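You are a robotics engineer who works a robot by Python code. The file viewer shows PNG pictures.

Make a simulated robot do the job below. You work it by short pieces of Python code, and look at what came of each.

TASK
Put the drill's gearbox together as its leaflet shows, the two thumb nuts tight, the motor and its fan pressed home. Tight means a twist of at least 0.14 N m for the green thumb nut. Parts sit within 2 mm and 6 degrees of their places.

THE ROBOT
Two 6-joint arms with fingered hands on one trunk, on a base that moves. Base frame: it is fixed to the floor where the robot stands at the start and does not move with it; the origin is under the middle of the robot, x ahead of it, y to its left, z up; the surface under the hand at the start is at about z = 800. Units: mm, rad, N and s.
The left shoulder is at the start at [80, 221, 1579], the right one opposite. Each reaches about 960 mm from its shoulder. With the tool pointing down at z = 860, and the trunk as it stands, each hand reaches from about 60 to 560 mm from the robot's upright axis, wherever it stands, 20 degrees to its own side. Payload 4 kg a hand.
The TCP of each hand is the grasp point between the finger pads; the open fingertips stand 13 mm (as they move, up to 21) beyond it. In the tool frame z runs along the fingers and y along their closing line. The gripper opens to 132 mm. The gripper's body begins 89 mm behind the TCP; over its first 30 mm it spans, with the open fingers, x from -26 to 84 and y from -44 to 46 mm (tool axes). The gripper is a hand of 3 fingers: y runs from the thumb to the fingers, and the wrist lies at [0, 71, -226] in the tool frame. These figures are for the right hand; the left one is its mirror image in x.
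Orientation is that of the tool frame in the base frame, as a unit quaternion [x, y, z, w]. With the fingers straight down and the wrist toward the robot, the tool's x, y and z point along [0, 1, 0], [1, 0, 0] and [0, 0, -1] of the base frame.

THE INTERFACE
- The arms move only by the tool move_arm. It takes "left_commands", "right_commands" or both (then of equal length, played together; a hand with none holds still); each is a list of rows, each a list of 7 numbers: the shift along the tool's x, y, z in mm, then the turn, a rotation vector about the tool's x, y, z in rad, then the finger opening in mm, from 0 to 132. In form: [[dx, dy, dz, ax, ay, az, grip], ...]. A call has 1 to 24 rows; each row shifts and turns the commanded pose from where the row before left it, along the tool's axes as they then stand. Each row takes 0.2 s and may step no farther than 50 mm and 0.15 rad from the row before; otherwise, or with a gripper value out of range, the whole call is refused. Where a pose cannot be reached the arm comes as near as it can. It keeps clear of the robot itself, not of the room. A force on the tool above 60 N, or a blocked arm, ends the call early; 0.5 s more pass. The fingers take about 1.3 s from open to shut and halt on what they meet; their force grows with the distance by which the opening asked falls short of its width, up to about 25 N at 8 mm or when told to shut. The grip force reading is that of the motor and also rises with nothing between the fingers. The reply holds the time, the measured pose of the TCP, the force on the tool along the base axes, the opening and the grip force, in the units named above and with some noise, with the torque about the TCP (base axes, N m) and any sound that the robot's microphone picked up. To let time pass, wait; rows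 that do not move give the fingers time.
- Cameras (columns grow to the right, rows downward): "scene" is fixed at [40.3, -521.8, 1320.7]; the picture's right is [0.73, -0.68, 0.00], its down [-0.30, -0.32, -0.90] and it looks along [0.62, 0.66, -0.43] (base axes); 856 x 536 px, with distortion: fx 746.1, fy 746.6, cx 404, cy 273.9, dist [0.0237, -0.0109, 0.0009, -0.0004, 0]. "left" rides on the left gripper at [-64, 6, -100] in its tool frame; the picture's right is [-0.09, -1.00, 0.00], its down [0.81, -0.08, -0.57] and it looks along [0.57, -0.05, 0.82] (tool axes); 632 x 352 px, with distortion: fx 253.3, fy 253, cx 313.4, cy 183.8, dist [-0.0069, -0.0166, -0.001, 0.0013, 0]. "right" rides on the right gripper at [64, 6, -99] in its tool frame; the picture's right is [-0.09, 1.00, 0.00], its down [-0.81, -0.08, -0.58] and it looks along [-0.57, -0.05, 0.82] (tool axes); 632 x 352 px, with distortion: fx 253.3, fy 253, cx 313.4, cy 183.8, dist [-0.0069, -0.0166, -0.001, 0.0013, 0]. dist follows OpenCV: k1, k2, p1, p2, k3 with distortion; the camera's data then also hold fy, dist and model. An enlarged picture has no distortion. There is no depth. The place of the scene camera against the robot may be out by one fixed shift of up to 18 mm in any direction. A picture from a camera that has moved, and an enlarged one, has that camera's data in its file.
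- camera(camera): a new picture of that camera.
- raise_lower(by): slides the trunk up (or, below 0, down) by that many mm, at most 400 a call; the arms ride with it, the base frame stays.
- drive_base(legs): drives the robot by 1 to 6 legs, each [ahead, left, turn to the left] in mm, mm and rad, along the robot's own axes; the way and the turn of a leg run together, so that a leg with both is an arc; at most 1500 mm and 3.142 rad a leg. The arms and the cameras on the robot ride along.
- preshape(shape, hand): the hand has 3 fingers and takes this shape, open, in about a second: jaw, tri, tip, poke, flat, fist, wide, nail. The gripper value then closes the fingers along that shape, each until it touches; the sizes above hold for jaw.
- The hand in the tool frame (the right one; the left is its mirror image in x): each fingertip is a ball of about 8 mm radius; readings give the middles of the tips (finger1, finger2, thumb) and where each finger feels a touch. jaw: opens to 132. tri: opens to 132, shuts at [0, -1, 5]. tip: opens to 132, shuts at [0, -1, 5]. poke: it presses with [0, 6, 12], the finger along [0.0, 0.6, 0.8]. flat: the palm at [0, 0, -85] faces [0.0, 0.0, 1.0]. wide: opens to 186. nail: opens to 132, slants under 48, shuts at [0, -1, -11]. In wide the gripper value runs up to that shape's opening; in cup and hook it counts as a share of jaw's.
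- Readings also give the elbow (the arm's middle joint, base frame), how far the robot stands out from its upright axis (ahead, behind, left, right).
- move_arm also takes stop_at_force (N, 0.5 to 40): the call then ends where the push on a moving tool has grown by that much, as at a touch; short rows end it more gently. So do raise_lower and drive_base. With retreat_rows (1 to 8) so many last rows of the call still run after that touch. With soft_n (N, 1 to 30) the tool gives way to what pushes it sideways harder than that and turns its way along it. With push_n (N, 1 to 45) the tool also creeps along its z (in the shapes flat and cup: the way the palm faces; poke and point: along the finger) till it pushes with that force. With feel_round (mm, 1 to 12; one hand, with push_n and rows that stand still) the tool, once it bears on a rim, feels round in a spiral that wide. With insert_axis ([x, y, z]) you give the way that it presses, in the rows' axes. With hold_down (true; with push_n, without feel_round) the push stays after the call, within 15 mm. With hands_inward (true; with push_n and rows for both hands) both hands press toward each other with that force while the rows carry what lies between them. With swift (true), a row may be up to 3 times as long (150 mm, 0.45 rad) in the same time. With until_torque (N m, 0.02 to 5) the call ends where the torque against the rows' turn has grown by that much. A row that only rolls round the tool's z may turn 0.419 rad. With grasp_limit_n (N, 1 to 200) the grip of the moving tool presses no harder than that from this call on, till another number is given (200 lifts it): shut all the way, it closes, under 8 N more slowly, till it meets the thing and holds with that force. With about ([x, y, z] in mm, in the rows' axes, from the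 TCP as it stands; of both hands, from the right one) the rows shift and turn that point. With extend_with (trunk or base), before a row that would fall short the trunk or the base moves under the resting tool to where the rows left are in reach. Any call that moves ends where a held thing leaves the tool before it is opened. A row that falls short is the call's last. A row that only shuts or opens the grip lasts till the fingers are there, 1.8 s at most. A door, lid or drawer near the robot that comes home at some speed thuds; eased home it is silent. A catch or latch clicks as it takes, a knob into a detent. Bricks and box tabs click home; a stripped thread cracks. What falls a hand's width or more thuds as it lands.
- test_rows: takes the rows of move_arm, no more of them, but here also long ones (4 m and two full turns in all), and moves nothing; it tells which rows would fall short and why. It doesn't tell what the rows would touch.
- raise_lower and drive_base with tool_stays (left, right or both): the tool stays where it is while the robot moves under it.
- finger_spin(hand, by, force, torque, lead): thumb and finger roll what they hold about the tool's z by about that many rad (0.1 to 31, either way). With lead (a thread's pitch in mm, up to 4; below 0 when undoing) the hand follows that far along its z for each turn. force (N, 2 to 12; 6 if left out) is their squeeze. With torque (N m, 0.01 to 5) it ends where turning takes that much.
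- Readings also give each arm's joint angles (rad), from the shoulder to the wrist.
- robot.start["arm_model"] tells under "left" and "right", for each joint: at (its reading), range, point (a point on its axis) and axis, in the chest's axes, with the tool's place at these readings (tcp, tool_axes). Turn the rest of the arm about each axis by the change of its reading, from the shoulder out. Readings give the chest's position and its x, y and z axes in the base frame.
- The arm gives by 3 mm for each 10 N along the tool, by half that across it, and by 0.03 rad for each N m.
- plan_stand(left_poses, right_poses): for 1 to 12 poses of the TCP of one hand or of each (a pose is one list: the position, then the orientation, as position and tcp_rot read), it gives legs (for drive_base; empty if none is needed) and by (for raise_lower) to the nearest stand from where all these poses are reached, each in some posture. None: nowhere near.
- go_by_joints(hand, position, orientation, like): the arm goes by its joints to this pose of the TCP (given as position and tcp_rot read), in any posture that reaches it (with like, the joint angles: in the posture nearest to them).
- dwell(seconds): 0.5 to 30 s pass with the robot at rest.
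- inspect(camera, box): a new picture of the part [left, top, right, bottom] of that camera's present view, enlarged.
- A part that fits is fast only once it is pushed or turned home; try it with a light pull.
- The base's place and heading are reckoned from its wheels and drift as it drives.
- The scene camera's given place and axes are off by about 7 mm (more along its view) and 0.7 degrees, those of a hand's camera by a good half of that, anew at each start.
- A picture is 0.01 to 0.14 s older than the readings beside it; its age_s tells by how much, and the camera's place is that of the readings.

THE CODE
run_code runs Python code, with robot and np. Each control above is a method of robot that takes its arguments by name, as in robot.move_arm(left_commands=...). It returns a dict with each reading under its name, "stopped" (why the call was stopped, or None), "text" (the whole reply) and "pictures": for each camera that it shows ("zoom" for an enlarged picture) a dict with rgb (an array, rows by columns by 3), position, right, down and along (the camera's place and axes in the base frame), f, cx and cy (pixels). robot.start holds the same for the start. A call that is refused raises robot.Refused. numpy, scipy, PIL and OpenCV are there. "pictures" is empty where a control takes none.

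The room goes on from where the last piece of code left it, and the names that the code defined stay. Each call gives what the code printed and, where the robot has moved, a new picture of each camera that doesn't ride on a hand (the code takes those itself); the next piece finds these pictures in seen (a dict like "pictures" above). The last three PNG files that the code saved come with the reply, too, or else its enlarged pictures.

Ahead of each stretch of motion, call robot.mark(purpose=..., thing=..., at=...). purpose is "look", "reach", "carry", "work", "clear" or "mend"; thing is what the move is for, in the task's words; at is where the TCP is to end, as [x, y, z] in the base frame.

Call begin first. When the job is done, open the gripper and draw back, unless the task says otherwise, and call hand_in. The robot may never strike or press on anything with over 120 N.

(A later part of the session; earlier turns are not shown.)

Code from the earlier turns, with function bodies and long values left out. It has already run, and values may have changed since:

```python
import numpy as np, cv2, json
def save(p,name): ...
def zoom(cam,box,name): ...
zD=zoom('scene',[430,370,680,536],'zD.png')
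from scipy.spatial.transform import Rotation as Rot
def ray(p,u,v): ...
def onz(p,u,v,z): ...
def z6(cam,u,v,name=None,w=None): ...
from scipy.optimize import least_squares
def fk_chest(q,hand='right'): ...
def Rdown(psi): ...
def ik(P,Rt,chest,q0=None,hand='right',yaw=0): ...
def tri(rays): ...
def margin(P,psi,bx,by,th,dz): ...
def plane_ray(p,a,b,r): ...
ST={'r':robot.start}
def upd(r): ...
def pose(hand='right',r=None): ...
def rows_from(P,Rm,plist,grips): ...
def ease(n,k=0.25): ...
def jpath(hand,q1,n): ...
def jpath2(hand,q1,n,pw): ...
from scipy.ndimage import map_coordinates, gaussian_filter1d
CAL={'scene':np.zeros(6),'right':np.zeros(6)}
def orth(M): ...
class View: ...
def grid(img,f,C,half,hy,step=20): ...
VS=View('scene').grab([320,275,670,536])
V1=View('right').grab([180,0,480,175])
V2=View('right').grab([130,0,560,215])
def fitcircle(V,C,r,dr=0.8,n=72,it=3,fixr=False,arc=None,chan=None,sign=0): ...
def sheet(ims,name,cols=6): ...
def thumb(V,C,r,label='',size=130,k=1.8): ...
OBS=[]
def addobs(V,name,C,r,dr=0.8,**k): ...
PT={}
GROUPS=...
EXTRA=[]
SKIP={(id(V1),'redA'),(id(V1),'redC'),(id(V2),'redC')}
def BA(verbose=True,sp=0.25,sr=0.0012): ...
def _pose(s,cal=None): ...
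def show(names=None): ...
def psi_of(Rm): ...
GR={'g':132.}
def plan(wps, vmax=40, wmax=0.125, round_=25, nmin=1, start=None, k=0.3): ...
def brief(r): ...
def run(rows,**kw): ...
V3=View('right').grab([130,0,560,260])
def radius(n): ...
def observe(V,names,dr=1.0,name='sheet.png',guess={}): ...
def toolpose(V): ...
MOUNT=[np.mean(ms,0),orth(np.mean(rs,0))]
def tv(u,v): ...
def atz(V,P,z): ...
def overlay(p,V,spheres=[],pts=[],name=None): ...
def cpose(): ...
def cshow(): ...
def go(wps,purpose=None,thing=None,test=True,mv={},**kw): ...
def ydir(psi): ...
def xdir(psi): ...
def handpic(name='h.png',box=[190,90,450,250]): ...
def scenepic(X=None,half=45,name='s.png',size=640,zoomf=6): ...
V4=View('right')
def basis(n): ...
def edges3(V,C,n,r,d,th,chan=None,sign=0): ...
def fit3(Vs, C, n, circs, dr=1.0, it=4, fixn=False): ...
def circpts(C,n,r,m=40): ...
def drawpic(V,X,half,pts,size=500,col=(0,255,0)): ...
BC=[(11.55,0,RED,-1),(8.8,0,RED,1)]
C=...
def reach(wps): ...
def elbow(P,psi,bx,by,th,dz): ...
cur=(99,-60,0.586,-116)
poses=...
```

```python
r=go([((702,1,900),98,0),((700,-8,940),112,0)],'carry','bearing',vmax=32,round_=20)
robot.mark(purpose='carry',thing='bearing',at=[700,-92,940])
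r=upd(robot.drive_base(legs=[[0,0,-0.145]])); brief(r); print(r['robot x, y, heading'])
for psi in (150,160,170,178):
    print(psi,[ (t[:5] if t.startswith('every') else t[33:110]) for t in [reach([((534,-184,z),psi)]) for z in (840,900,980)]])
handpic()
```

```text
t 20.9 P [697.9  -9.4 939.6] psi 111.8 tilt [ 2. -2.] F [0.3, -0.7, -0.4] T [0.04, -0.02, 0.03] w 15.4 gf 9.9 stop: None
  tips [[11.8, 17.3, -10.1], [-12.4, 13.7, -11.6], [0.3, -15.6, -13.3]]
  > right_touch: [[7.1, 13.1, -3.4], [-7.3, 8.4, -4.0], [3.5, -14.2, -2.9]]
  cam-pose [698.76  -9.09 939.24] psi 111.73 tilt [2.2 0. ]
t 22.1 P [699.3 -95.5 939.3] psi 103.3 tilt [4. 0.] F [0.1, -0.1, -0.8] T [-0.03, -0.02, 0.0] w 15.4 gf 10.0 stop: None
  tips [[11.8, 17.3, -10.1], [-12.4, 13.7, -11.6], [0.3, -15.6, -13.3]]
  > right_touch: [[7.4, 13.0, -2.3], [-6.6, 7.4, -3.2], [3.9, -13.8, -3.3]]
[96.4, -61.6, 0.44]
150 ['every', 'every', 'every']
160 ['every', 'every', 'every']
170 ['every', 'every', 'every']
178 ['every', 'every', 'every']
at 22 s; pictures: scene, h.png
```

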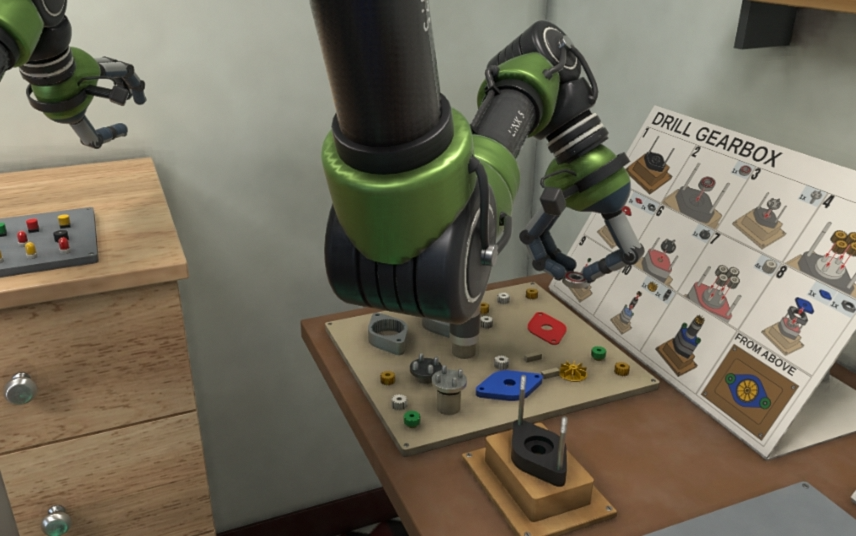

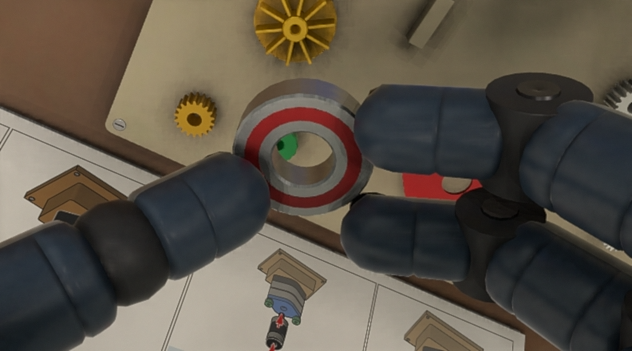

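```python
for V in (V1,V2,V3,V4): V.epoch=0
V6=View('right')
for n in ['b4','s3','w3','blA','blB','blC','fan','mot','w2','b2','w1','r2B']: 
    q=V6.px(PT[n])[0]
    if 0<q[0]<632 and 0<q[1]<352: V6.grab3(PT[n],8); print(n,q)
C=(690,-40,819); grid(*V6.top(C,150,0.35,150),C,150,150).save('topb.png')
r=go([((534,-184,935),157,0)],'carry','bearing',vmax=32)
V7=View('right').grab([150,0,500,260]); save(V7.full,'r2.png')
C=(535,-185,845); 
sheet([grid(*V.top(C,70,0.25,70),C,70,70,10) for V in (VS,V7)],'sheet.png')
```

```text
b4 [264.11 143.03]
s3 [229.92 145.51]
w3 [408.76  51.64]
blB [343.15  45.87]
fan [310.32 101.49]
mot [544.69  66.84]
w2 [465.96 137.11]
b2 [480.48 164.45]
w1 [459.74 197.41]
r2B [515.08  83.81]
t 24.5 P [ 533.4 -182.2  935.4] psi 157.0 tilt [6. 6.] F [0.0, -0.1, -0.6] T [0.02, 0.0, -0.02] w 15.2 gf 7.5 stop: None
  tips [[12.1, 18.0, -9.6], [-12.4, 13.7, -11.6], [0.3, -15.6, -13.3]]
  > right_touch: [[7.0, 13.0, -2.9], [-6.8, 8.9, -3.7], [4.1, -14.9, -3.2]]
  cam-pose [ 533.09 -182.68  935.08] psi 157.07 tilt [3.9 5. ]
at 25 s; pictures: scene, topb.png, r2.png, sheet.png
```

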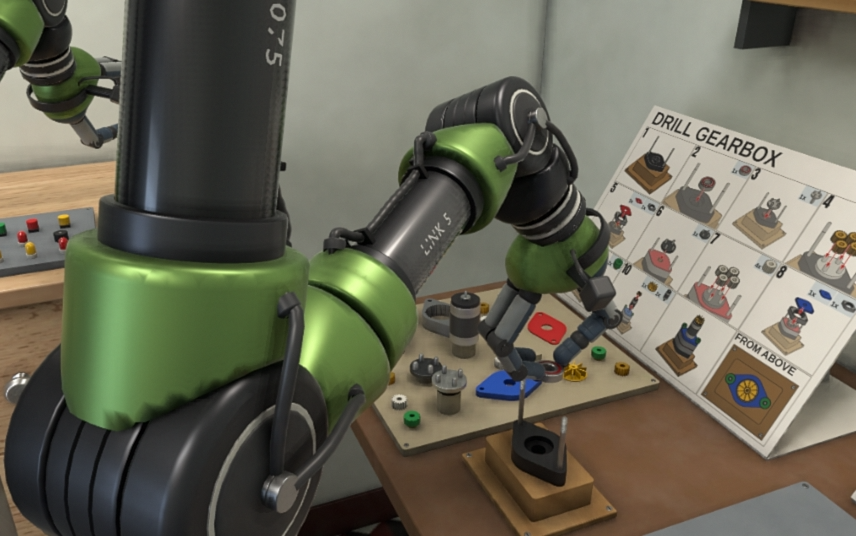

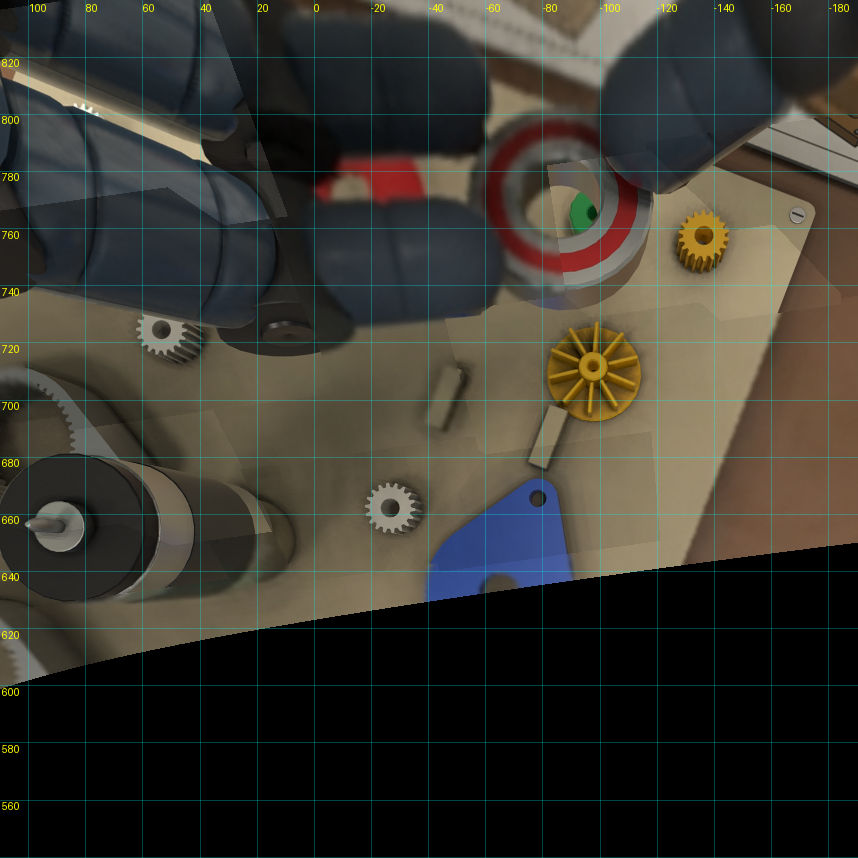

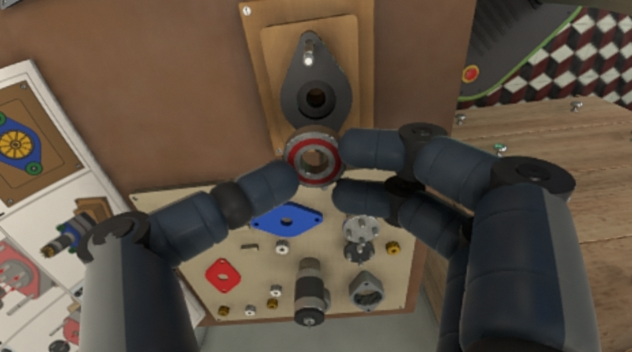

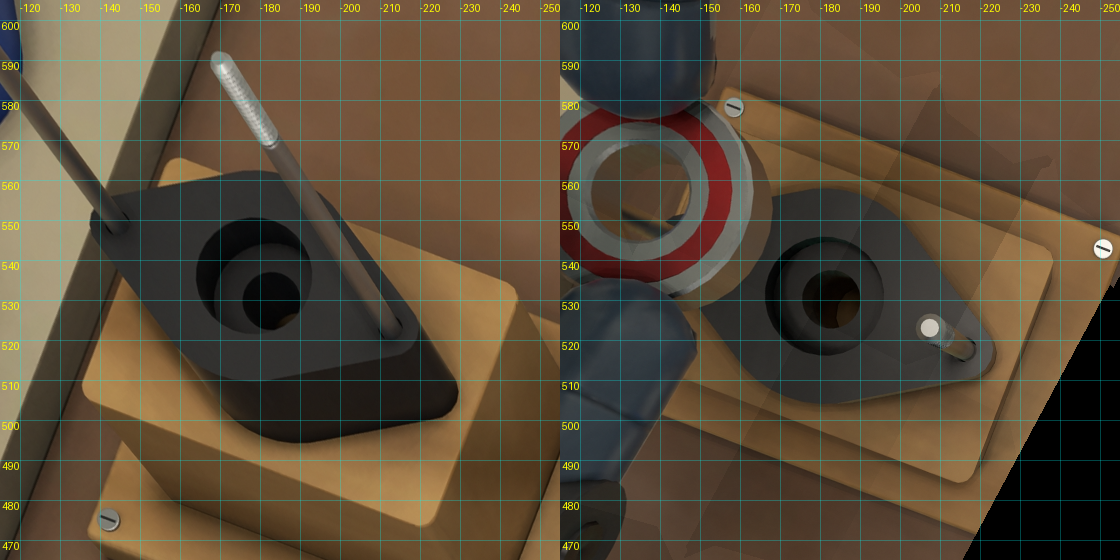

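```python
EP=np.zeros(6); EPC=np.array([700,0,900.])
def _pose(s,cal=None,ep=None):
    c=(CAL[s.cam]+getattr(s,'dv',0)) if cal is None else cal
    o,R_=s.p0+s.R0@c[3:], s.R0@Rot.from_rotvec(c[:3]).as_matrix()
    if getattr(s,'epoch',1)==0:
        E=Rot.from_rotvec(EP[:3]).as_matrix(); o=E@(o-EPC)+EPC+EP[3:]; R_=E@R_
    return o,R_
View.pose=_pose
def BA(verbose=True,sp=0.5,sr=0.003):
    obs=[o for o in OBS if (id(o[0]),o[1]) not in SKIP]
    names=sorted({o[1] for o in obs}); views=[]
    for o in obs:
        if o[0].cam=='right' and o[0] not in views: views.append(o[0])
    X0=[]
    for n in names:
        if n in PT: X0.append(PT[n]); continue
        rs=[o[0].rayn(o[2]) for o in obs if o[1]==n]
        X0.append(tri(rs)[0] if len(rs)>1 else rs[0][0]+rs[0][1]*(825-rs[0][0][2])/rs[0][1][2])
    X0=np.array(X0); ni={n:i for i,n in enumerate(names)}; nv=len(views)
    byv={}
    for o in obs: byv.setdefault(id(o[0]),[]).append(o)
    byv=[(os_[0][0],np.array([ni[o[1]] for o in os_]),np.array([o[2] for o in os_])) for os_ in byv.values()]
    def f(x):
        cs,cr=x[:6],x[6:12]; EP[:]=x[12:18]; dv=x[18:18+6*nv].reshape(nv,6); X=x[18+6*nv:].reshape(-1,3); res=[]
        for V,ii,nn in byv:
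            cal=cs if V.cam=='scene' else cr+dv[views.index(V)]
            res.append(((V.norm(X[ii],cal)-nn)*np.linalg.norm(X[ii]-V.p0,axis=1)[:,None]/0.06).ravel())
        res+= [cs[:3]/0.012,cs[3:]/12,cr[:3]/0.006,cr[3:]/3,(dv[:,:3]/sr).ravel(),(dv[:,3:]/sp).ravel(),(X[:,2]-X0[:,2])/50,EP/[.0005,.0005,.004,2,2,.3]]
        for g in GROUPS:
            z=np.array([X[ni[n],2] for n in g if n in ni])
            if len(z)>1: res.append((z-z.mean())/0.1)
        for e in EXTRA: res.append(e(cs,cr,{n:X[i] for n,i in ni.items()}))
        return np.concatenate(res)
    x0=np.r_[CAL['scene'],CAL['right'],EP,np.concatenate([getattr(V,'dv',np.zeros(6)) for V in views]),X0.ravel()]
    s=least_squares(f,x0,loss='soft_l1',x_scale='jac'); f(s.x)
    CAL['scene'],CAL['right']=s.x[:6],s.x[6:12]
    X=s.x[18+6*nv:].reshape(-1,3)
    for n,i in ni.items(): PT[n]=X[i]
    for k,V in enumerate(views): V.dv=s.x[18+6*k:24+6*k]
    if verbose:
        u=np.array([1000,1000,1000,1,1,1]); sd=np.sqrt(np.diag(np.linalg.pinv(s.jac.T@s.jac)))
        print('rms',np.sqrt(np.mean(s.fun[:2*len(obs)]**2))*0.06); print('scene',CAL['scene']*u,sd[:6]*u); print('right',CAL['right']*u,sd[6:12]*u); print('ep',EP*u)
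        for V in views[-8:]: print(' dv',V.dv*u)
    return s
observe(V6,['b4','s3','w3','blB','fan','mot','w2'],1.5,name='o6.png')
observe(V7,['blA','blB','blC','w3','b3','redA','redB','w2','w1','b1','b2','r1A','r1B','s2'],2,name='o7.png')
ims=[]
def tv2(u,v): return np.array([605-v*.25,-115-u*.25,845.])
for V,n,uv,r_ in [(VS,'seat',(254,276),14.4),(V7,'seat',(825-560,296),14.7),(VS,'hole',(271,301),7.2),(V7,'hole',(831-560,299),7.2),(VS,'j3',(108,519),2.8),(V7,'j2',(1103-560,248),2.4),(V7,'j4',(734-560,107),2.4),(V7,'rodB',(929-560,328),2.4)]:
    C,r_,e=addobs(V,n,tv2(*uv),r_,1.0); ims.append(thumb(V,C,r_,'%s %.2f %.2f'%(n,r_,e),size=150,k=1.4))
for n,uv in (('j2',(602,446)),('j1',(150,275))):
    C=atz(VS,(lambda o,d:o+d*700)(*VS.rayn(np.array([(uv[0]-zD['cx'])/zD['f'],(uv[1]-zD['cy'])/zD['f']]))),809)
    C,r_,e=addobs(VS,n,C,3,1.0); ims.append(thumb(VS,C,r_,'%s %.2f %.2f'%(n,r_,e),size=150,k=1.4))
sheet(ims,'sheet.png',10)
```

```text
b4 [ 1.5  -0.09]; s3 [ 0.79 -0.02]; w3 [1.14 0.32]; blB [1.16 0.22]; fan [1.33 0.11]; mot [0.99 0.7 ]; w2 [1.4 0.6]; 
blA [0.65 0.58]; blB [0.79 0.52]; blC [0.71 0.57]; w3 [0.78 0.73]; b3 [0.44 0.96]; redA [-0.61 -0.22]; redB [ 0.06 -0.55]; w2 [ 0.26 -0.72]; w1 [ 0.92 -1.42]; b1 [1.45 0.01]; b2 [0.53 0.04]; r1A [-0.03  0.26]; r1B [ 0.5  -0.83]; s2 [-1.59 -0.12];
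at 25 s; pictures: o6.png, o7.png, sheet.png
```

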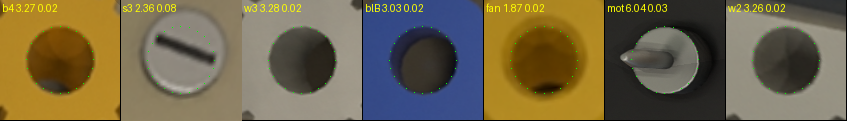

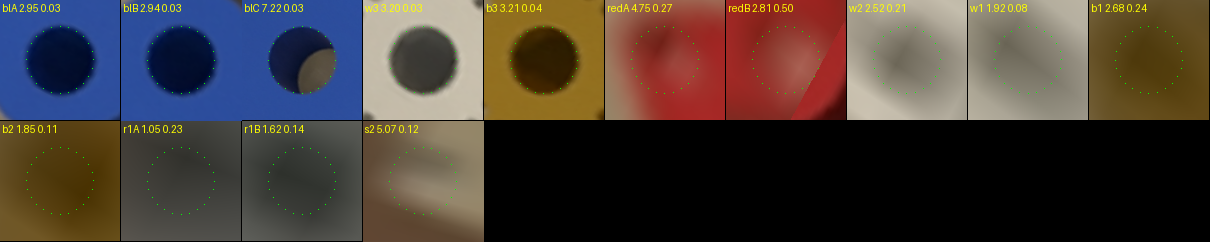

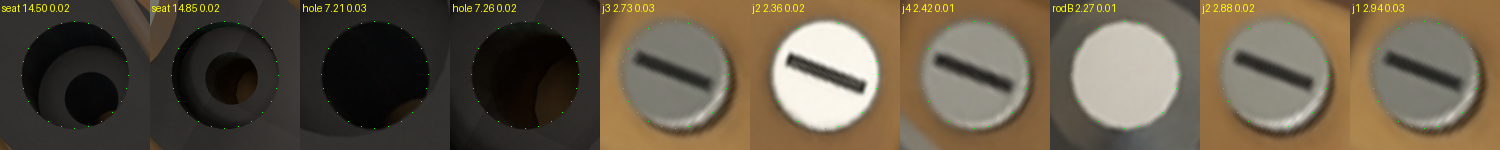

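```python
V7.grab([200,255,430,325])
SKIP.add((id(V6),'s3'))
observe(V7,['redA','redB','w2','w1','b1','b2','r1A','r1B'],1.5,name='o7.png')
OBS[:]=[o for o in OBS if not(o[0] is V7 and o[1]=='s2')]
GROUPS.append(['j1','j2','j3','j4'])
PT['rodB']=atz(V7,tv2(929-560,328),912)
BA(); show(['seat','hole','j1','j2','j3','j4','rodB','bear','w3','b1','b3','mot','s1'])
```

```text
redA [0.95 0.82]; redB [0.84 0.65]; w2 [0.75 1.01]; w1 [0.94 1.21]; b1 [1.11 1.1 ]; b2 [0.77 1.11]; r1A [0.5  1.57]; r1B [0.5  1.26]; 
rms 0.022549386971887745
scene [-4.48 -5.64  2.6   1.16  3.34  6.62] [0.51 3.27 1.6  2.44 0.8  2.46]
right [-6.28 -0.7  -1.46  0.06  4.18  4.06] [1.59 2.52 3.14 0.65 0.59 0.79]
ep [-0.06 -0.06  0.22  0.4   0.11  0.15]
 dv [ 1.32  0.67 -0.11 -0.06  0.45  0.22]
 dv [-0.77  0.09 -0.64  0.15 -0.21 -0.66]
 dv [-2.   -1.55 -0.24 -0.05 -0.06 -0.51]
 dv [-1.5   0.67  0.76 -0.    0.23  0.38]
 dv [ 1.73  1.1  -0.26 -0.06 -0.2   0.21]
 dv [-0.04 -1.35  0.14  0.03 -0.04  0.13]
seat [ 530.5 -183.   851.2] r [14.31, 14.32]
hole [ 530.5 -183.   845.2] r [7.2, 7.23]
j1 [ 510.4 -112.   807.5] r [2.95]
j2 [ 550.6 -253.9  807.5] r [2.83, 2.89]
j3 [ 510.4 -112.   807.5] r [2.94]
j4 [ 592.8 -143.5  807.5] r [2.9]
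rodB [ 517.2 -217.1  912. ] r [1.45]
bear [701.1   1.4 817. ] r [11.58, 11.47, 11.46, 11.51, 11.54]
w3 [661.8 -26.7 819.1] r [3.25, 3.19, 3.24, 3.27, 3.29, 3.26, 3.2]
b1 [834.4  63.1 819.1] r [3.21, 3.18, 3.2, 3.24, 3.24, 3.13]
b3 [536.8  44.  819. ] r [3.25, 3.21]
mot [650.6  26.4 889.6] r [6.18, 5.98, 5.97, 5.97, 6.01]
s1 [869.1  88.7 809.5] r [3.17, 2.99, 3.0, 3.06]
at 25 s; pictures: o7.png
```

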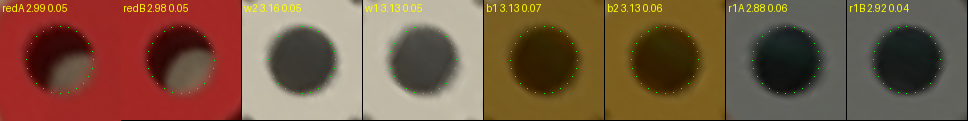

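```python
def tpose(V):
    o,R_=V.pose(); c=CAL['right']; Rt=R_@(MOUNT[1]@Rot.from_rotvec(c[:3]).as_matrix()).T
    return o-Rt@(MOUNT[0]+MOUNT[1]@c[3:]),Rt
def totool(V,C,n=None):
    Pt,Rt=tpose(V); return (Rt.T@(C-Pt), Rt.T@n) if n is not None else Rt.T@(C-Pt)
def toworld(V,c,n=None):
    Pt,Rt=tpose(V); return (Pt+Rt@c,Rt@n) if n is not None else Pt+Rt@c
def target(c,n,X,psi):
    Rm=Rdown(psi); a=Rm@n; ax=np.cross(a,[0,0,1.]); Rm=Rot.from_rotvec(ax/max(np.linalg.norm(ax),1e-9)*np.arcsin(np.linalg.norm(ax))).as_matrix()@Rm
    return np.array(X,float)-Rm@c,Rm
def go(wps,purpose=None,thing=None,test=True,mv={},V=None,**kw):
    rows,out=plan(wps,start=tpose(V) if V else cpose(),**kw)
    if test:
        t=robot.test_rows(right_commands=rows[:24])['text']
        if not t.startswith('every row'): print(t); raise RuntimeError('reach')
    if purpose: robot.mark(purpose=purpose,thing=thing,at=[float(x) for x in wps[-1][0]])
    r=run(rows,**mv); cshow(); return r
C,n=toworld(V7,np.array([1.5,.25,-6.]),np.array([-.02,.07,-1]))
for dr in (2.5,1): C,n,e=fit3([V7],C,n,BC,dr=dr)
hc,hn=totool(V7,C,n); print(hc,hn,e)
SEAT=PT['seat'].copy()
Pg,Rg=target(hc,hn,SEAT+[0,0,8+4],158); print(Pg)
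r=go([(Pg+[0,0,45],Rg,0),(Pg,Rg,0)],'carry','bearing',V=V7,vmax=16)
V8=View('right').grab([200,40,440,240]); handpic(); W=scenepic(SEAT+[0,0,10],35)
```

```text
[ 2.6   0.57 -4.38] [-0.01 -0.04 -1.  ] 0.016851023430912968
[ 532.2  -180.85  858.88]
t 26.3 P [ 534.4 -182.2  858.8] psi 158.0 tilt [ -7. -43.] F [0.3, -0.1, -0.2] T [-0.04, 0.01, -0.03] w 15.2 gf 7.2 stop: None
  tips [[12.1, 18.0, -9.6], [-12.4, 13.7, -11.6], [0.3, -15.6, -13.3]]
  > right_touch: [[7.0, 12.5, -2.6], [-7.3, 9.1, -3.8], [3.8, -14.4, -3.9]]
  cam-pose [ 533.39 -182.74  859.2 ] psi 157.98 tilt [ -9.5 -45.8]
at 26 s; pictures: scene, h.png, s.png
```

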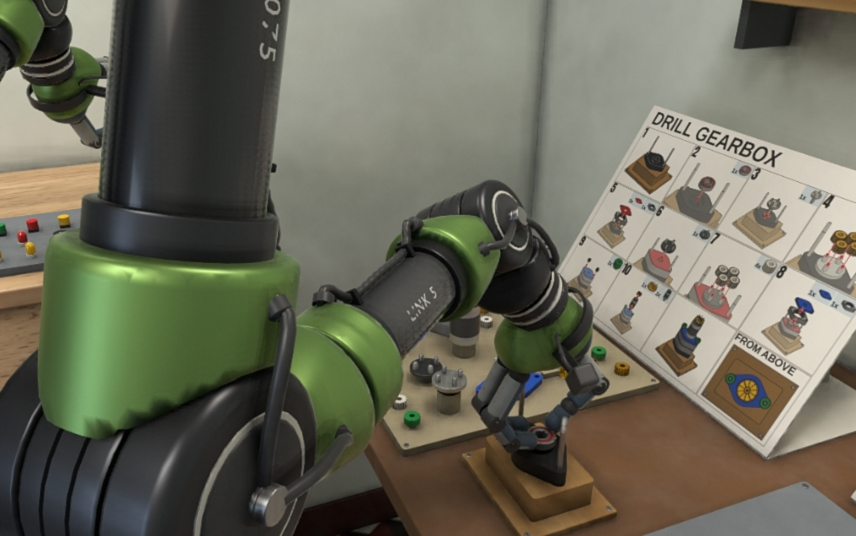

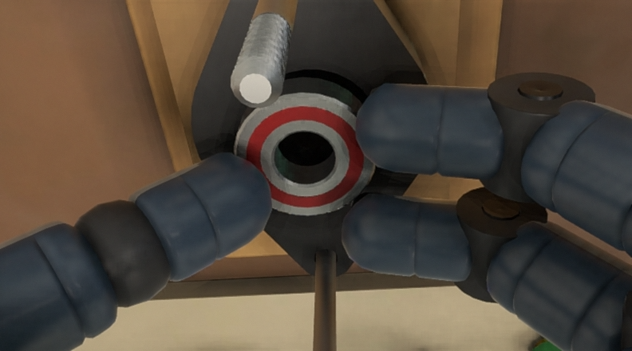

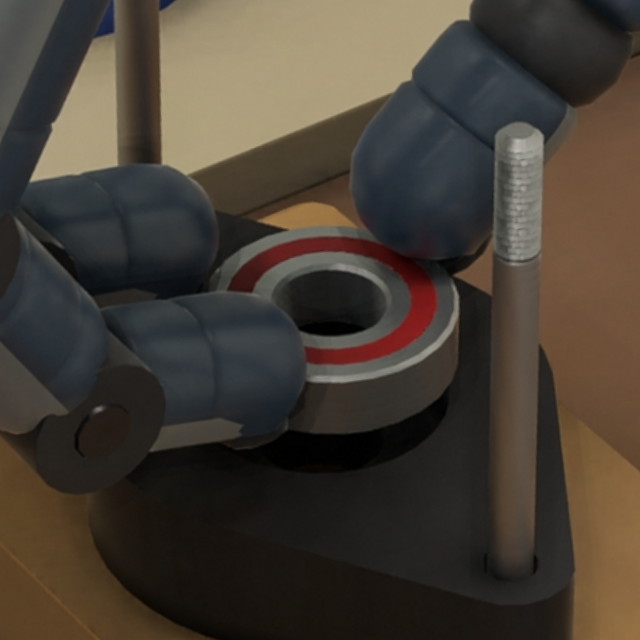

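```python
ims=[]
# rod tops in the scene view
def picray(V,X,half,size,u,v):
    o,_=V.pose(); X=np.asarray(X,float); d=(X-o)/np.linalg.norm(X-o); rt=np.cross(d,[0,0,1.]); rt/=np.linalg.norm(rt); dn=np.cross(d,rt)
    Y=X+(u*2*half/(size-1)-half)*rt+(v*2*half/(size-1)-half)*dn; return o,(Y-o)/np.linalg.norm(Y-o)
rB,e=tri([picray(W,SEAT+[0,0,10],35,640,518,131),V7.rayn([o for o in OBS if o[0] is V7 and o[1]=='rodB'][0][2])]); print(rB,e)
PT['rodB']=rB
C,r_,e=addobs(VS,'rodB',rB,1.5,0.35); ims.append(thumb(VS,C,r_,'%.2f %.2f'%(r_,e),size=150,k=2.5))
C,r_,e=addobs(V8,'rodB',rB,1.5,1.2); print(C-rB,r_); ims.append(thumb(V8,C,r_,'%.2f %.2f'%(r_,e),size=150,k=2.5))
C,r_,e=fitcircle(V8,SEAT,14.3,1.2,fixr=True,arc=[(215,300)]); print(C-SEAT,e); ims.append(thumb(V8,C,r_,'%.2f %.2f'%(r_,e),size=300,k=1.5))
C,n=toworld(V8,hc,hn); C,n,e=fit3([V8],C,n,BC,dr=1); print('hand',C-SEAT,n,totool(V8,C,n))
C2,n2,e=fit3([W],C,n,BC,dr=1.5); X,e=tri([V8.rayn(V8.norm(C)),W.rayn(W.norm(C2))]); print('tri',X-SEAT,e,n2)
print('scene at hand z',atz(W,C2,C[2])-SEAT)
sheet(ims,'sheet.png')
```

```text
[ 517.57 -216.57  908.22] [np.float64(0.031034208914898397), np.float64(0.03103420891492211)]
[ 0.55 -0.91  0.  ] 1.5033839205660648
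[ 0.54 -1.02  0.  ] 0.01933718445882171
hand [ 1.18 -1.9  12.22] [-0.   -0.01  1.  ] (array([ 2.61,  0.57, -4.28]), array([-0.  , -0.05, -1.  ]))
tri [ 1.06 -1.38 12.38] [np.float64(0.5468823927879297), np.float64(0.5468823927877775)] [-0. -0.  1.]
scene at hand z [ 1.32 -0.62 12.22]
at 26 s; pictures: sheet.png
```

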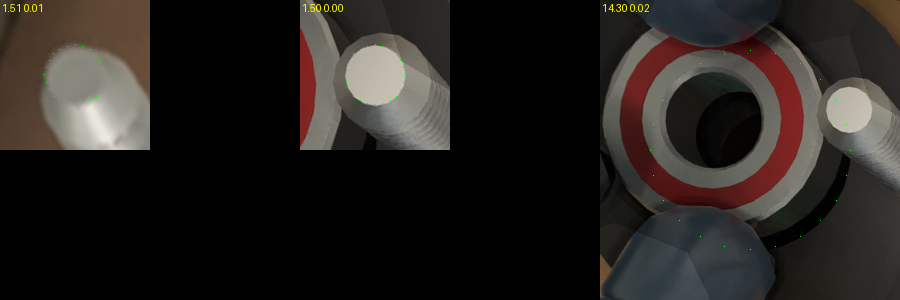

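```python
SKIP.add((id(VS),'rodB')); OBS[:]=[o for o in OBS if o[0] is not V8]
def locate(V,circs,drs=(1.5,0.8,0.45,0.35),sp=0.6,sr=0.0025,verbose=True):
    # circs: (centre, r, arcs or None, chan, sign)
    V.dv=getattr(V,'dv',np.zeros(6))
    for k,d in enumerate(drs):
        data=[]
        for (C,r,arc,chan,sg) in circs:
            th=np.linspace(0,2*np.pi,48,endpoint=False) if arc is None else np.radians(np.concatenate([np.linspace(a,b,max(6,int((b-a)/5))) for a,b in arc]))
            E,w=edges3(V,np.array(C,float),np.array([0,0,1.]),r,min(d,r*0.9),th,chan,sg); data.append((V.norm(E),w,np.array(C,float),r))
        def f(x):
            o,R_=V.pose(CAL[V.cam]+x); res=[]
            for nn,w,C,r in data:
                D=np.c_[nn,np.ones(len(nn))]@R_.T; Q=o+D*((C[2]-o[2])/D[:,2])[:,None]; res.append(w*(np.linalg.norm(Q-C,axis=1)-r)/0.12)
            return np.concatenate(res+[x[:3]/sr,x[3:]/sp])
        def rho(z):
            m=len(z)-6; out=np.array([z,np.ones_like(z),0*z]); zz=z[:m]*4
            out[0,:m]=np.log1p(zz)/4; out[1,:m]=1/(1+zz); out[2,:m]=-4/(1+zz)**2; return out
        s=least_squares(f,V.dv,loss=rho if k else 'soft_l1',x_scale=[.002]*3+[.5]*3); V.dv=s.x
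    if verbose: print('  locate dv',V.dv*[1000,1000,1000,1,1,1],'med',np.round(np.median(np.abs(s.fun[:-6]))*0.12,3))
    return V
RB=(PT['rodB'].copy(),1.5,None,(1,1,1),-1)
def nudge(dW,n=1,g=None,rot=None,**mv):
    Rt=cpose()[1]; d=Rt.T@np.array(dW,float)/n; a=np.zeros(3) if rot is None else Rt.T@np.array(rot,float)/n
    r=run([[*map(float,d),*map(float,a),GR['g'] if g is None else g] for i in range(n)],**mv); cshow(); return r
locate(V8,[RB,(SEAT,14.3,[(215,300)],None,0)])
C,n=toworld(V8,hc,hn); C,n,e=fit3([V8],C,n,BC,dr=0.6); print(C-SEAT,n)
robot.mark(purpose='carry',thing='bearing',at=[532.2,-181,855.8])
d=SEAT+[0,0,9]-C; nudge(d,3)
V9=View('right').grab([240,90,380,200]); W=scenepic(SEAT+[0,0,8],22)
locate(V9,[RB]); C,n=toworld(V9,hc,hn); C,n,e=fit3([V9],C,n,BC,dr=1); print('hand',C-SEAT,n)
C2,n2,e=fit3([W],C,n,BC,dr=1); X,e=tri([V9.rayn(V9.norm(C)),W.rayn(W.norm(C2))]); print('tri',X-SEAT,e,n2); handpic()
```

```text
locate dv [-1.49  0.56  0.24  0.87  0.39  0.29] med 0.004
[ 0.64 -0.91 12.26] [-0.   -0.01  1.  ]
t 27.1 P [ 531.9 -181.5  856. ] psi 158.0 tilt [ -7. -43.] F [-0.5, 0.3, -0.2] T [0.04, 0.0, 0.04] w 15.2 gf 7.3 stop: None
  tips [[12.1, 18.0, -9.6], [-12.4, 13.7, -11.6], [0.3, -15.6, -13.3]]
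  > right_touch: [[7.6, 13.3, -2.3], [-7.7, 8.4, -3.7], [3.9, -13.1, -3.0]]
  cam-pose [ 533.03 -181.84  854.12] psi 157.96 tilt [ -9.4 -46. ]
  locate dv [-0.57  0.42  0.    0.55  0.67 -0.11] med 0.011
hand [ 0.52 -0.23  7.62] [-0.   -0.01  1.  ]
tri [ 0.02 -0.96  9.14] [np.float64(0.0756046117403592), np.float64(0.07560461174023857)] [0. 0. 1.]
at 27 s; pictures: scene, s.png, h.png
```

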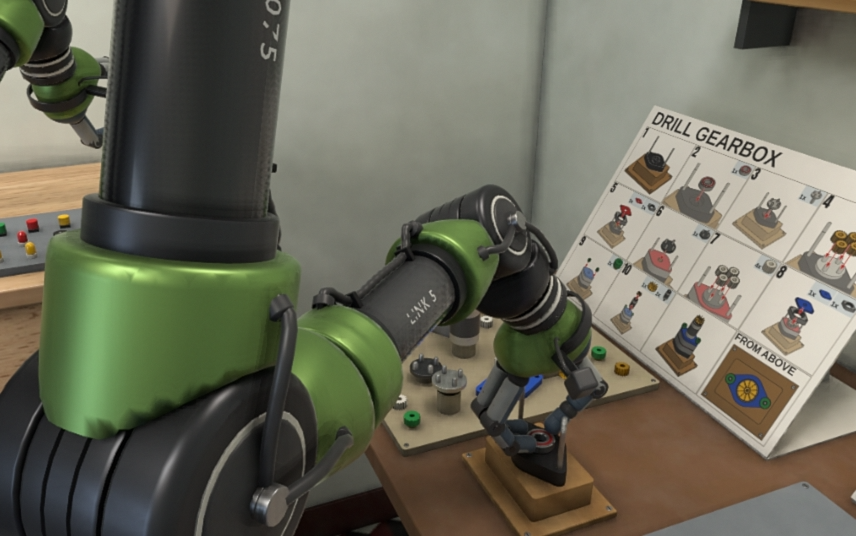

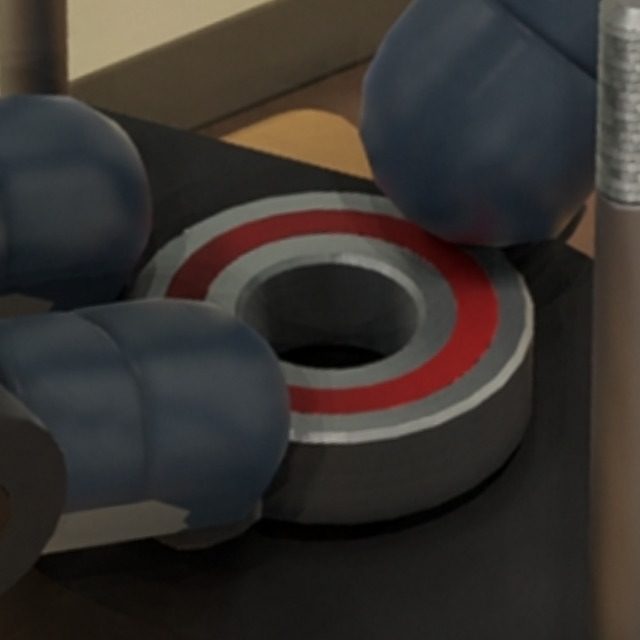

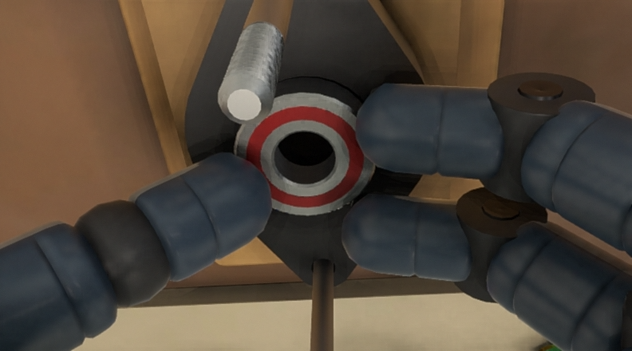

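```python
PT['j5']=PT['j1']+PT['j2']-PT['j4']
for n in ('j2','j5'): V9.grab3(PT[n],5)
ims=[]
for V in (VS,V7,V9):
    for n in ('j2','j5'):
        C,r_,e=fitcircle(V,PT[n],2.9,1.0); print(n,C-PT[n],r_,e); ims.append(thumb(V,C,r_,size=150))
sheet(ims,'sheet.png')
def JF(): return [RB,(PT['j2'],2.9,None,None,0),(PT['j5'],2.9,None,None,0)]
locate(V9,JF(),sp=0.8); C,n=toworld(V9,hc,hn); C,n,e=fit3([V9],C,n,BC,dr=1); print('hand',C-SEAT,n)
C2,n2,e=fit3([W],C,n,BC,dr=1); X,e=tri([V9.rayn(V9.norm(C)),W.rayn(W.norm(C2))]); print('tri',X-SEAT,e,n2)
print(ST['r']['right_joint angles'],V8.read['right_joint angles'])
```

```text
j2 [ 0.01 -0.01  0.  ] 2.8908402103432955 0.02257031947721273
j5 [0.06 0.05 0.  ] 2.8448696818723875 0.0272653352307326
j2 [-0.01  0.01  0.  ] 2.8303302825403143 0.0274980887908971
code18:11: RuntimeWarning: invalid value encountered in divide
  j=g[:,2:-2].argmax(1)+2; w=g[np.arange(len(th)),j]; w=np.clip(w/np.median(w),0,1)
Traceback (most recent call last):
  File "code40", line 7, in <module>
    C,r_,e=fitcircle(V,PT[n],2.9,1.0); print(n,C-PT[n],r_,e); ims.append(thumb(V,C,r_,size=150))
           ~~~~~~~~~^^^^^^^^^^^^^^^^^
  File "code18", line 13, in fitcircle
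    s=least_squares(lambda x:w*(np.linalg.norm(E-x[:2],axis=1)-(r if fixr else x[2])),[C[0],C[1],r],loss='cauchy',f_scale=0.08)
ValueError: Residuals are not finite in the initial point.
at 27 s; pictures: 340_zoom.png, 341_zoom.png
```

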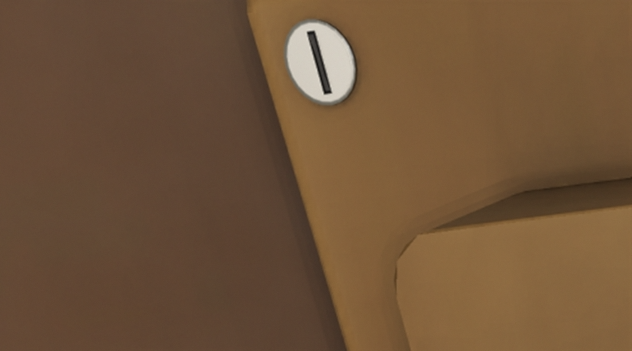

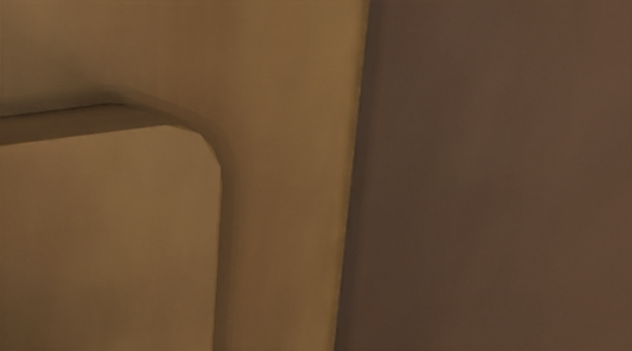

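```python
def rrect(cx,cy,ang,a,b,z,m=14,mar=5):
    u=np.array([np.cos(ang),np.sin(ang),0]); v=np.array([-u[1],u[0],0]); c=np.array([cx,cy,z]); P=[];N=[]
    for nn,d,t,l in ((u,a,v,b),(-u,a,v,b),(v,b,u,a),(-v,b,u,a)):
        for s_ in np.linspace(-l+mar,l-mar,m): P.append(c+nn*d+t*s_); N.append(nn)
    return np.array(P),np.array(N)
def diamond(cx,cy,ang,z,R_=26.2,r_=6.8,L=36.2,m=8):
    u=np.array([np.cos(ang),np.sin(ang),0]); v=np.array([-u[1],u[0],0]); c=np.array([cx,cy,z]); al=np.arcsin((R_-r_)/L); P=[];N=[]
    for su in (1,-1):
        for sv in (1,-1):
            nn=su*u*np.sin(al)+sv*v*np.cos(al)
            for t in np.linspace(0.05,0.95,m): P.append(c+(1-t)*R_*nn+t*(su*L*u+r_*nn)); N.append(nn)
            for b in np.linspace(0.1,0.9,m//2)*al:
                n2=su*u*np.sin(b)+sv*v*np.cos(b); P.append(c+R_*n2); N.append(n2)
            for b in al+np.linspace(0.15,0.85,m//2)*(np.pi/2-al):
                n2=su*u*np.sin(b)+sv*v*np.cos(b); P.append(c+su*L*u+r_*n2); N.append(n2)
    return np.array(P),np.array(N)
def circ(C,r,arc=None,m=48):
    th=np.linspace(0,2*np.pi,m,endpoint=False) if arc is None else np.radians(np.concatenate([np.linspace(a,b,max(6,int((b-a)/5))) for a,b in arc]))
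    N=np.c_[np.cos(th),np.sin(th),0*th]; return np.array(C,float)+r*N,N
def intile(V,X):
    n=V.norm(X); ok=np.zeros(len(n),bool)
    for t in V.tiles:
        H,W_=t['rgb'].shape[:2]; u=n[:,0]*t['f']+t['cx']; v=n[:,1]*t['f']+t['cy']; ok|=(u>8)&(u<W_-8)&(v>8)&(v<H-8)
    return ok
def findedge(V,P,N,d,chan=None,sign=0):
    ss=np.linspace(-d,d,61); X=P[:,None,:]+N[:,None,:]*ss[None,:,None]; I=V.sample(X)
    G=gaussian_filter1d(np.sqrt(I+4),max(1,0.08/(ss[1]-ss[0])),axis=1,order=1,mode='nearest')/(ss[1]-ss[0])
    g=np.linalg.norm(G,axis=2) if chan is None else G@(np.array(chan,float)/np.linalg.norm(chan))
    if chan is not None: g=g*sign if sign else np.abs(g)
    j=g[:,2:-2].argmax(1)+2; k=np.arange(len(P)); w=np.clip(g[k,j]/3.0,0,1)**2*intile(V,P)
    return X[k,j],w
def fitmodel(Vs,fn,x0,free=None,drs=(1.5,.8,.45,.35),chan=None,sign=0,prior=None):
    x=np.array(x0,float); free=list(range(len(x))) if free is None else free
    for k,d in enumerate(drs):
        P,N=fn(*x); data=[(V.pose()[0],)+findedge(V,P,N,d,chan,sign) for V in Vs]
        def f(y):
            xx=x.copy(); xx[free]=y; P,N=fn(*xx); res=[]
            for o,E,w in data:
                D=E-o; Q=o+D*((P[:,2]-o[2])/D[:,2])[:,None]; res.append(w*((Q-P)*N).sum(1))
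            return np.concatenate(res)
        s=least_squares(f,x[free],loss='cauchy',f_scale=(0.25,0.12,0.06,0.06,0.06)[k],x_scale='jac'); x[free]=s.x
    w=np.concatenate([d_[2] for d_ in data]); return x,int(((np.abs(s.fun)<0.1)&(w>0.5)).sum()),len(w)
a0=np.radians(68.6)
xb,k,m=fitmodel([VS,V7],rrect,[530.5,-183,a0,47,33,835.2],drs=(3,1.5,.8,.4)); print(xb,np.degrees(xb[2]),k,m)
xh,k,m=fitmodel([VS,V7],diamond,[530.5,-183,a0,851.2,26.2,6.8,36.2],free=[0,1,2,4,5]); print(xh,np.degrees(xh[2]),k,m)
pts=np.r_[rrect(*xb)[0],diamond(*xh)[0]]
sheet([drawpic(V,SEAT-[0,0,10],65,pts,600) for V in (VS,V7)],'sheet.png')
```

```text
[ 530.53 -182.93    1.21   48.06   33.03  835.13] 69.12758401089081 77 112
[ 530.51 -182.99    1.21  851.2    25.96    6.78   36.2 ] 69.06850197591032 100 128
at 27 s; pictures: sheet.png
```

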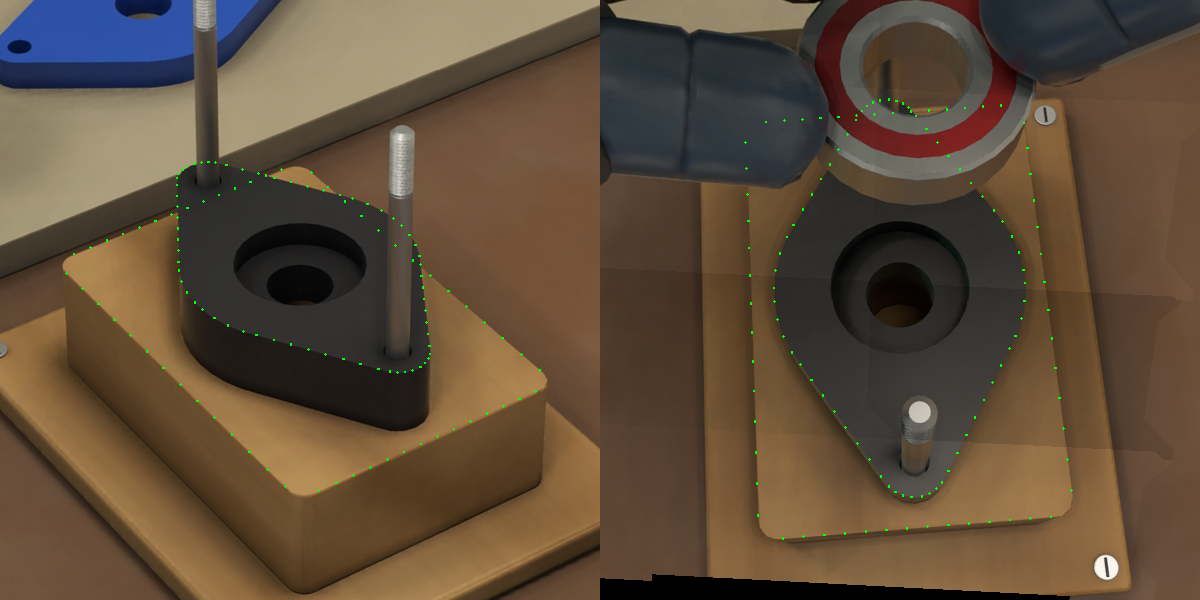

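```python
ANG=np.radians(69.08); U=np.array([np.cos(ANG),np.sin(ANG),0]); PSI=np.degrees(ANG)+90
LM=dict(rodB=circ(PT['rodB'],1.5,m=32)+((1,1,1),-1),j2=circ(PT['j2'],2.9,m=24)+(None,0),j5=circ(PT['j5'],2.9,m=24)+(None,0),block=rrect(*xb,m=20)+(None,0),house=diamond(*xh)+(None,0))
def locate(V,lms,drs=(2,1,0.5,0.35),sp=0.8,sr=0.0025,verbose=True):
    V.dv=getattr(V,'dv',np.zeros(6)); lms=[LM[l] if isinstance(l,str) else l for l in lms]
    P=np.concatenate([l[0] for l in lms]); N=np.concatenate([l[1] for l in lms]); idx=np.concatenate([[i]*len(l[0]) for i,l in enumerate(lms)])
    for k,d in enumerate(drs):
        ew=[findedge(V,l[0],l[1],min(d,1.4) if l is LM['rodB'] else d,l[2],l[3]) for l in lms]; E=np.concatenate([e[0] for e in ew]); w=np.concatenate([e[1] for e in ew])
        nn=V.norm(E); nn=np.c_[nn,np.ones(len(nn))]
        def f(x):
            o,R_=V.pose(CAL[V.cam]+x); D=nn@R_.T; Q=o+D*((P[:,2]-o[2])/D[:,2])[:,None]
            return np.concatenate([w*((Q-P)*N).sum(1)/0.15,x[:3]/sr,x[3:]/sp])
        c=(0.4,1.5,5,6,6)[k]
        def rho(z):
            m=len(z)-6; out=np.array([z,np.ones_like(z),0*z]); zz=z[:m]*c
            out[0,:m]=np.log1p(zz)/c; out[1,:m]=1/(1+zz); out[2,:m]=0; return out
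        s=least_squares(f,V.dv,loss=rho,x_scale=[.002]*3+[.5]*3); V.dv=s.x
    inl=(np.abs(s.fun[:-6])*0.15<0.1)&(w>0.5)
    if verbose: print('  locate dv',V.dv*[1000,1000,1000,1,1,1],'inl',[(int(inl[idx==i].sum()),int(((w>0.5)&(idx==i)).sum())) for i in range(len(lms))])
    return V
V9.grab([200,20,430,140]); V9.dv=np.zeros(6)
locate(V9,['rodB','j2','block','house'])
C,n=toworld(V9,hc,hn); C,n,e=fit3([V9],C,n,BC,dr=1); print('hand',C-SEAT,n)
C2,n2,e=fit3([W],C,n,BC,dr=1); X,e=tri([V9.rayn(V9.norm(C)),W.rayn(W.norm(C2))]); print('tri',X-SEAT,e,n2)
print(ST['r']['right_joint angles'],V8.read['right_joint angles'])
sheet([drawpic(V9,SEAT-[0,0,10],65,np.concatenate([l[0] for l in LM.values()]),600)],'sheet.png')
```

```text
locate dv [-0.98  1.02 -0.68  0.58  0.73 -0.7 ] inl [(32, 32), (18, 24), (41, 44), (33, 34)]
hand [ 0.29 -0.41  8.15] [-0.   -0.01  1.  ]
tri [-0.04 -0.95  9.21] [np.float64(0.024127397160120034), np.float64(0.024127397160130182)] [-0.  0.  1.]
[0.072, -0.473, 0.0, 2.054, -0.55, -1.056, -2.243] [0.073, -0.473, 0.0, 2.065, -0.545, -1.063, -2.253]
at 27 s; pictures: sheet.png
```

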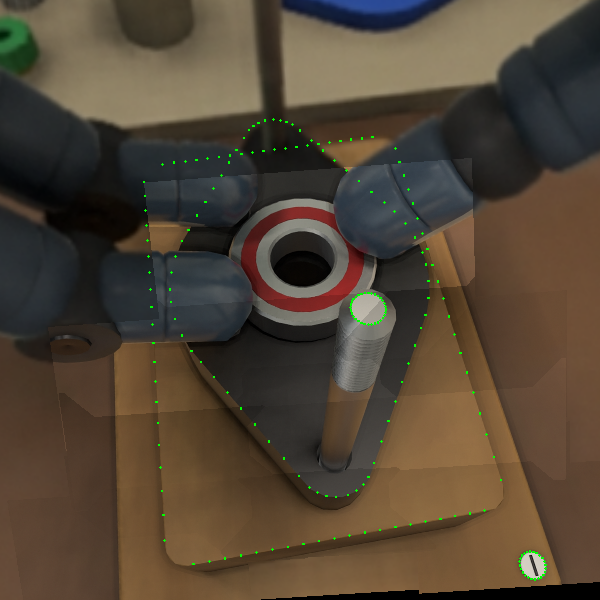

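```python
def moves(dWs,g=None,rots=None,**mv):
    Rt=cpose()[1]; rows=[]
    for i,d in enumerate(dWs):
        a=np.zeros(3) if rots is None else Rt.T@np.array(rots[i],float)
        gg=GR['g'] if g is None else (g if np.isscalar(g) else g[i])
        rows.append([*map(float,Rt.T@np.array(d,float)),*map(float,a),float(gg)]); Rt=Rt@Rot.from_rotvec(a).as_matrix()
    r=run(rows,**mv); cshow(); return r
robot.mark(purpose='carry',thing='bearing',at=[532.2,-181,848.5])
r=moves([(0.04,1.0,0),(0,0,-0.4)]+[(0,0,-1.2)]*8,stop_at_force=5)
def jigview(extra=None,lms=['rodB','j2','block','house'],box=[205,20,425,215]):
    V=View('right').grab(box); locate(V,lms); return V
V=jigview(); W=scenepic(SEAT+[0,0,5],25)
def bearing_now(V,W):
    C,n=toworld(V,hc,hn); C,n,e=fit3([V],C,n,BC,dr=1.5)
    C2,n2,e=fit3([W],C+[-.3,-.5,1],n,BC,dr=1.2); X,e=tri([V.rayn(V.norm(C)),W.rayn(W.norm(C2))]); print('tri',X-SEAT,e,n,n2); return X
bearing_now(V,W); handpic()
```

```text
t 29.7 P [ 531.6 -179.6  850.4] psi 158.0 tilt [ -7. -43.] F [-1.1, -1.0, 1.0] T [-0.04, 0.05, -0.04] w 15.3 gf 10.0 stop: stopped in row 10 (right hand): the force on the tool changed by as much as was asked; the commanded pose now lies on the row's line, as far along as the tool got
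  tips [[12.1, 18.0, -9.6], [-12.4, 13.7, -11.6], [0.3, -15.6, -13.3]]
  > right_touch: [[7.4, 13.2, -3.0], [-6.9, 8.8, -4.0], [4.6, -13.8, -3.2]]
  > stopped in row 10 (right hand): the force on the tool changed by as much as was asked; the commanded pose now lies on the row's line, as far along as the tool got
  cam-pose [ 532.45 -181.86  848.62] psi 157.92 tilt [ -7.4 -42.8]
  locate dv [ 0.32 -0.44 -2.5   0.99  2.19  0.14] inl [(30, 32), (0, 0), (38, 41), (34, 38)]
tri [0.23 0.62 3.57] [np.float64(0.014917500261844711), np.float64(0.014917500261850288)] [0.02 0.01 1.  ] [0.03 0.02 1.  ]
at 30 s; pictures: scene, s.png, h.png
```

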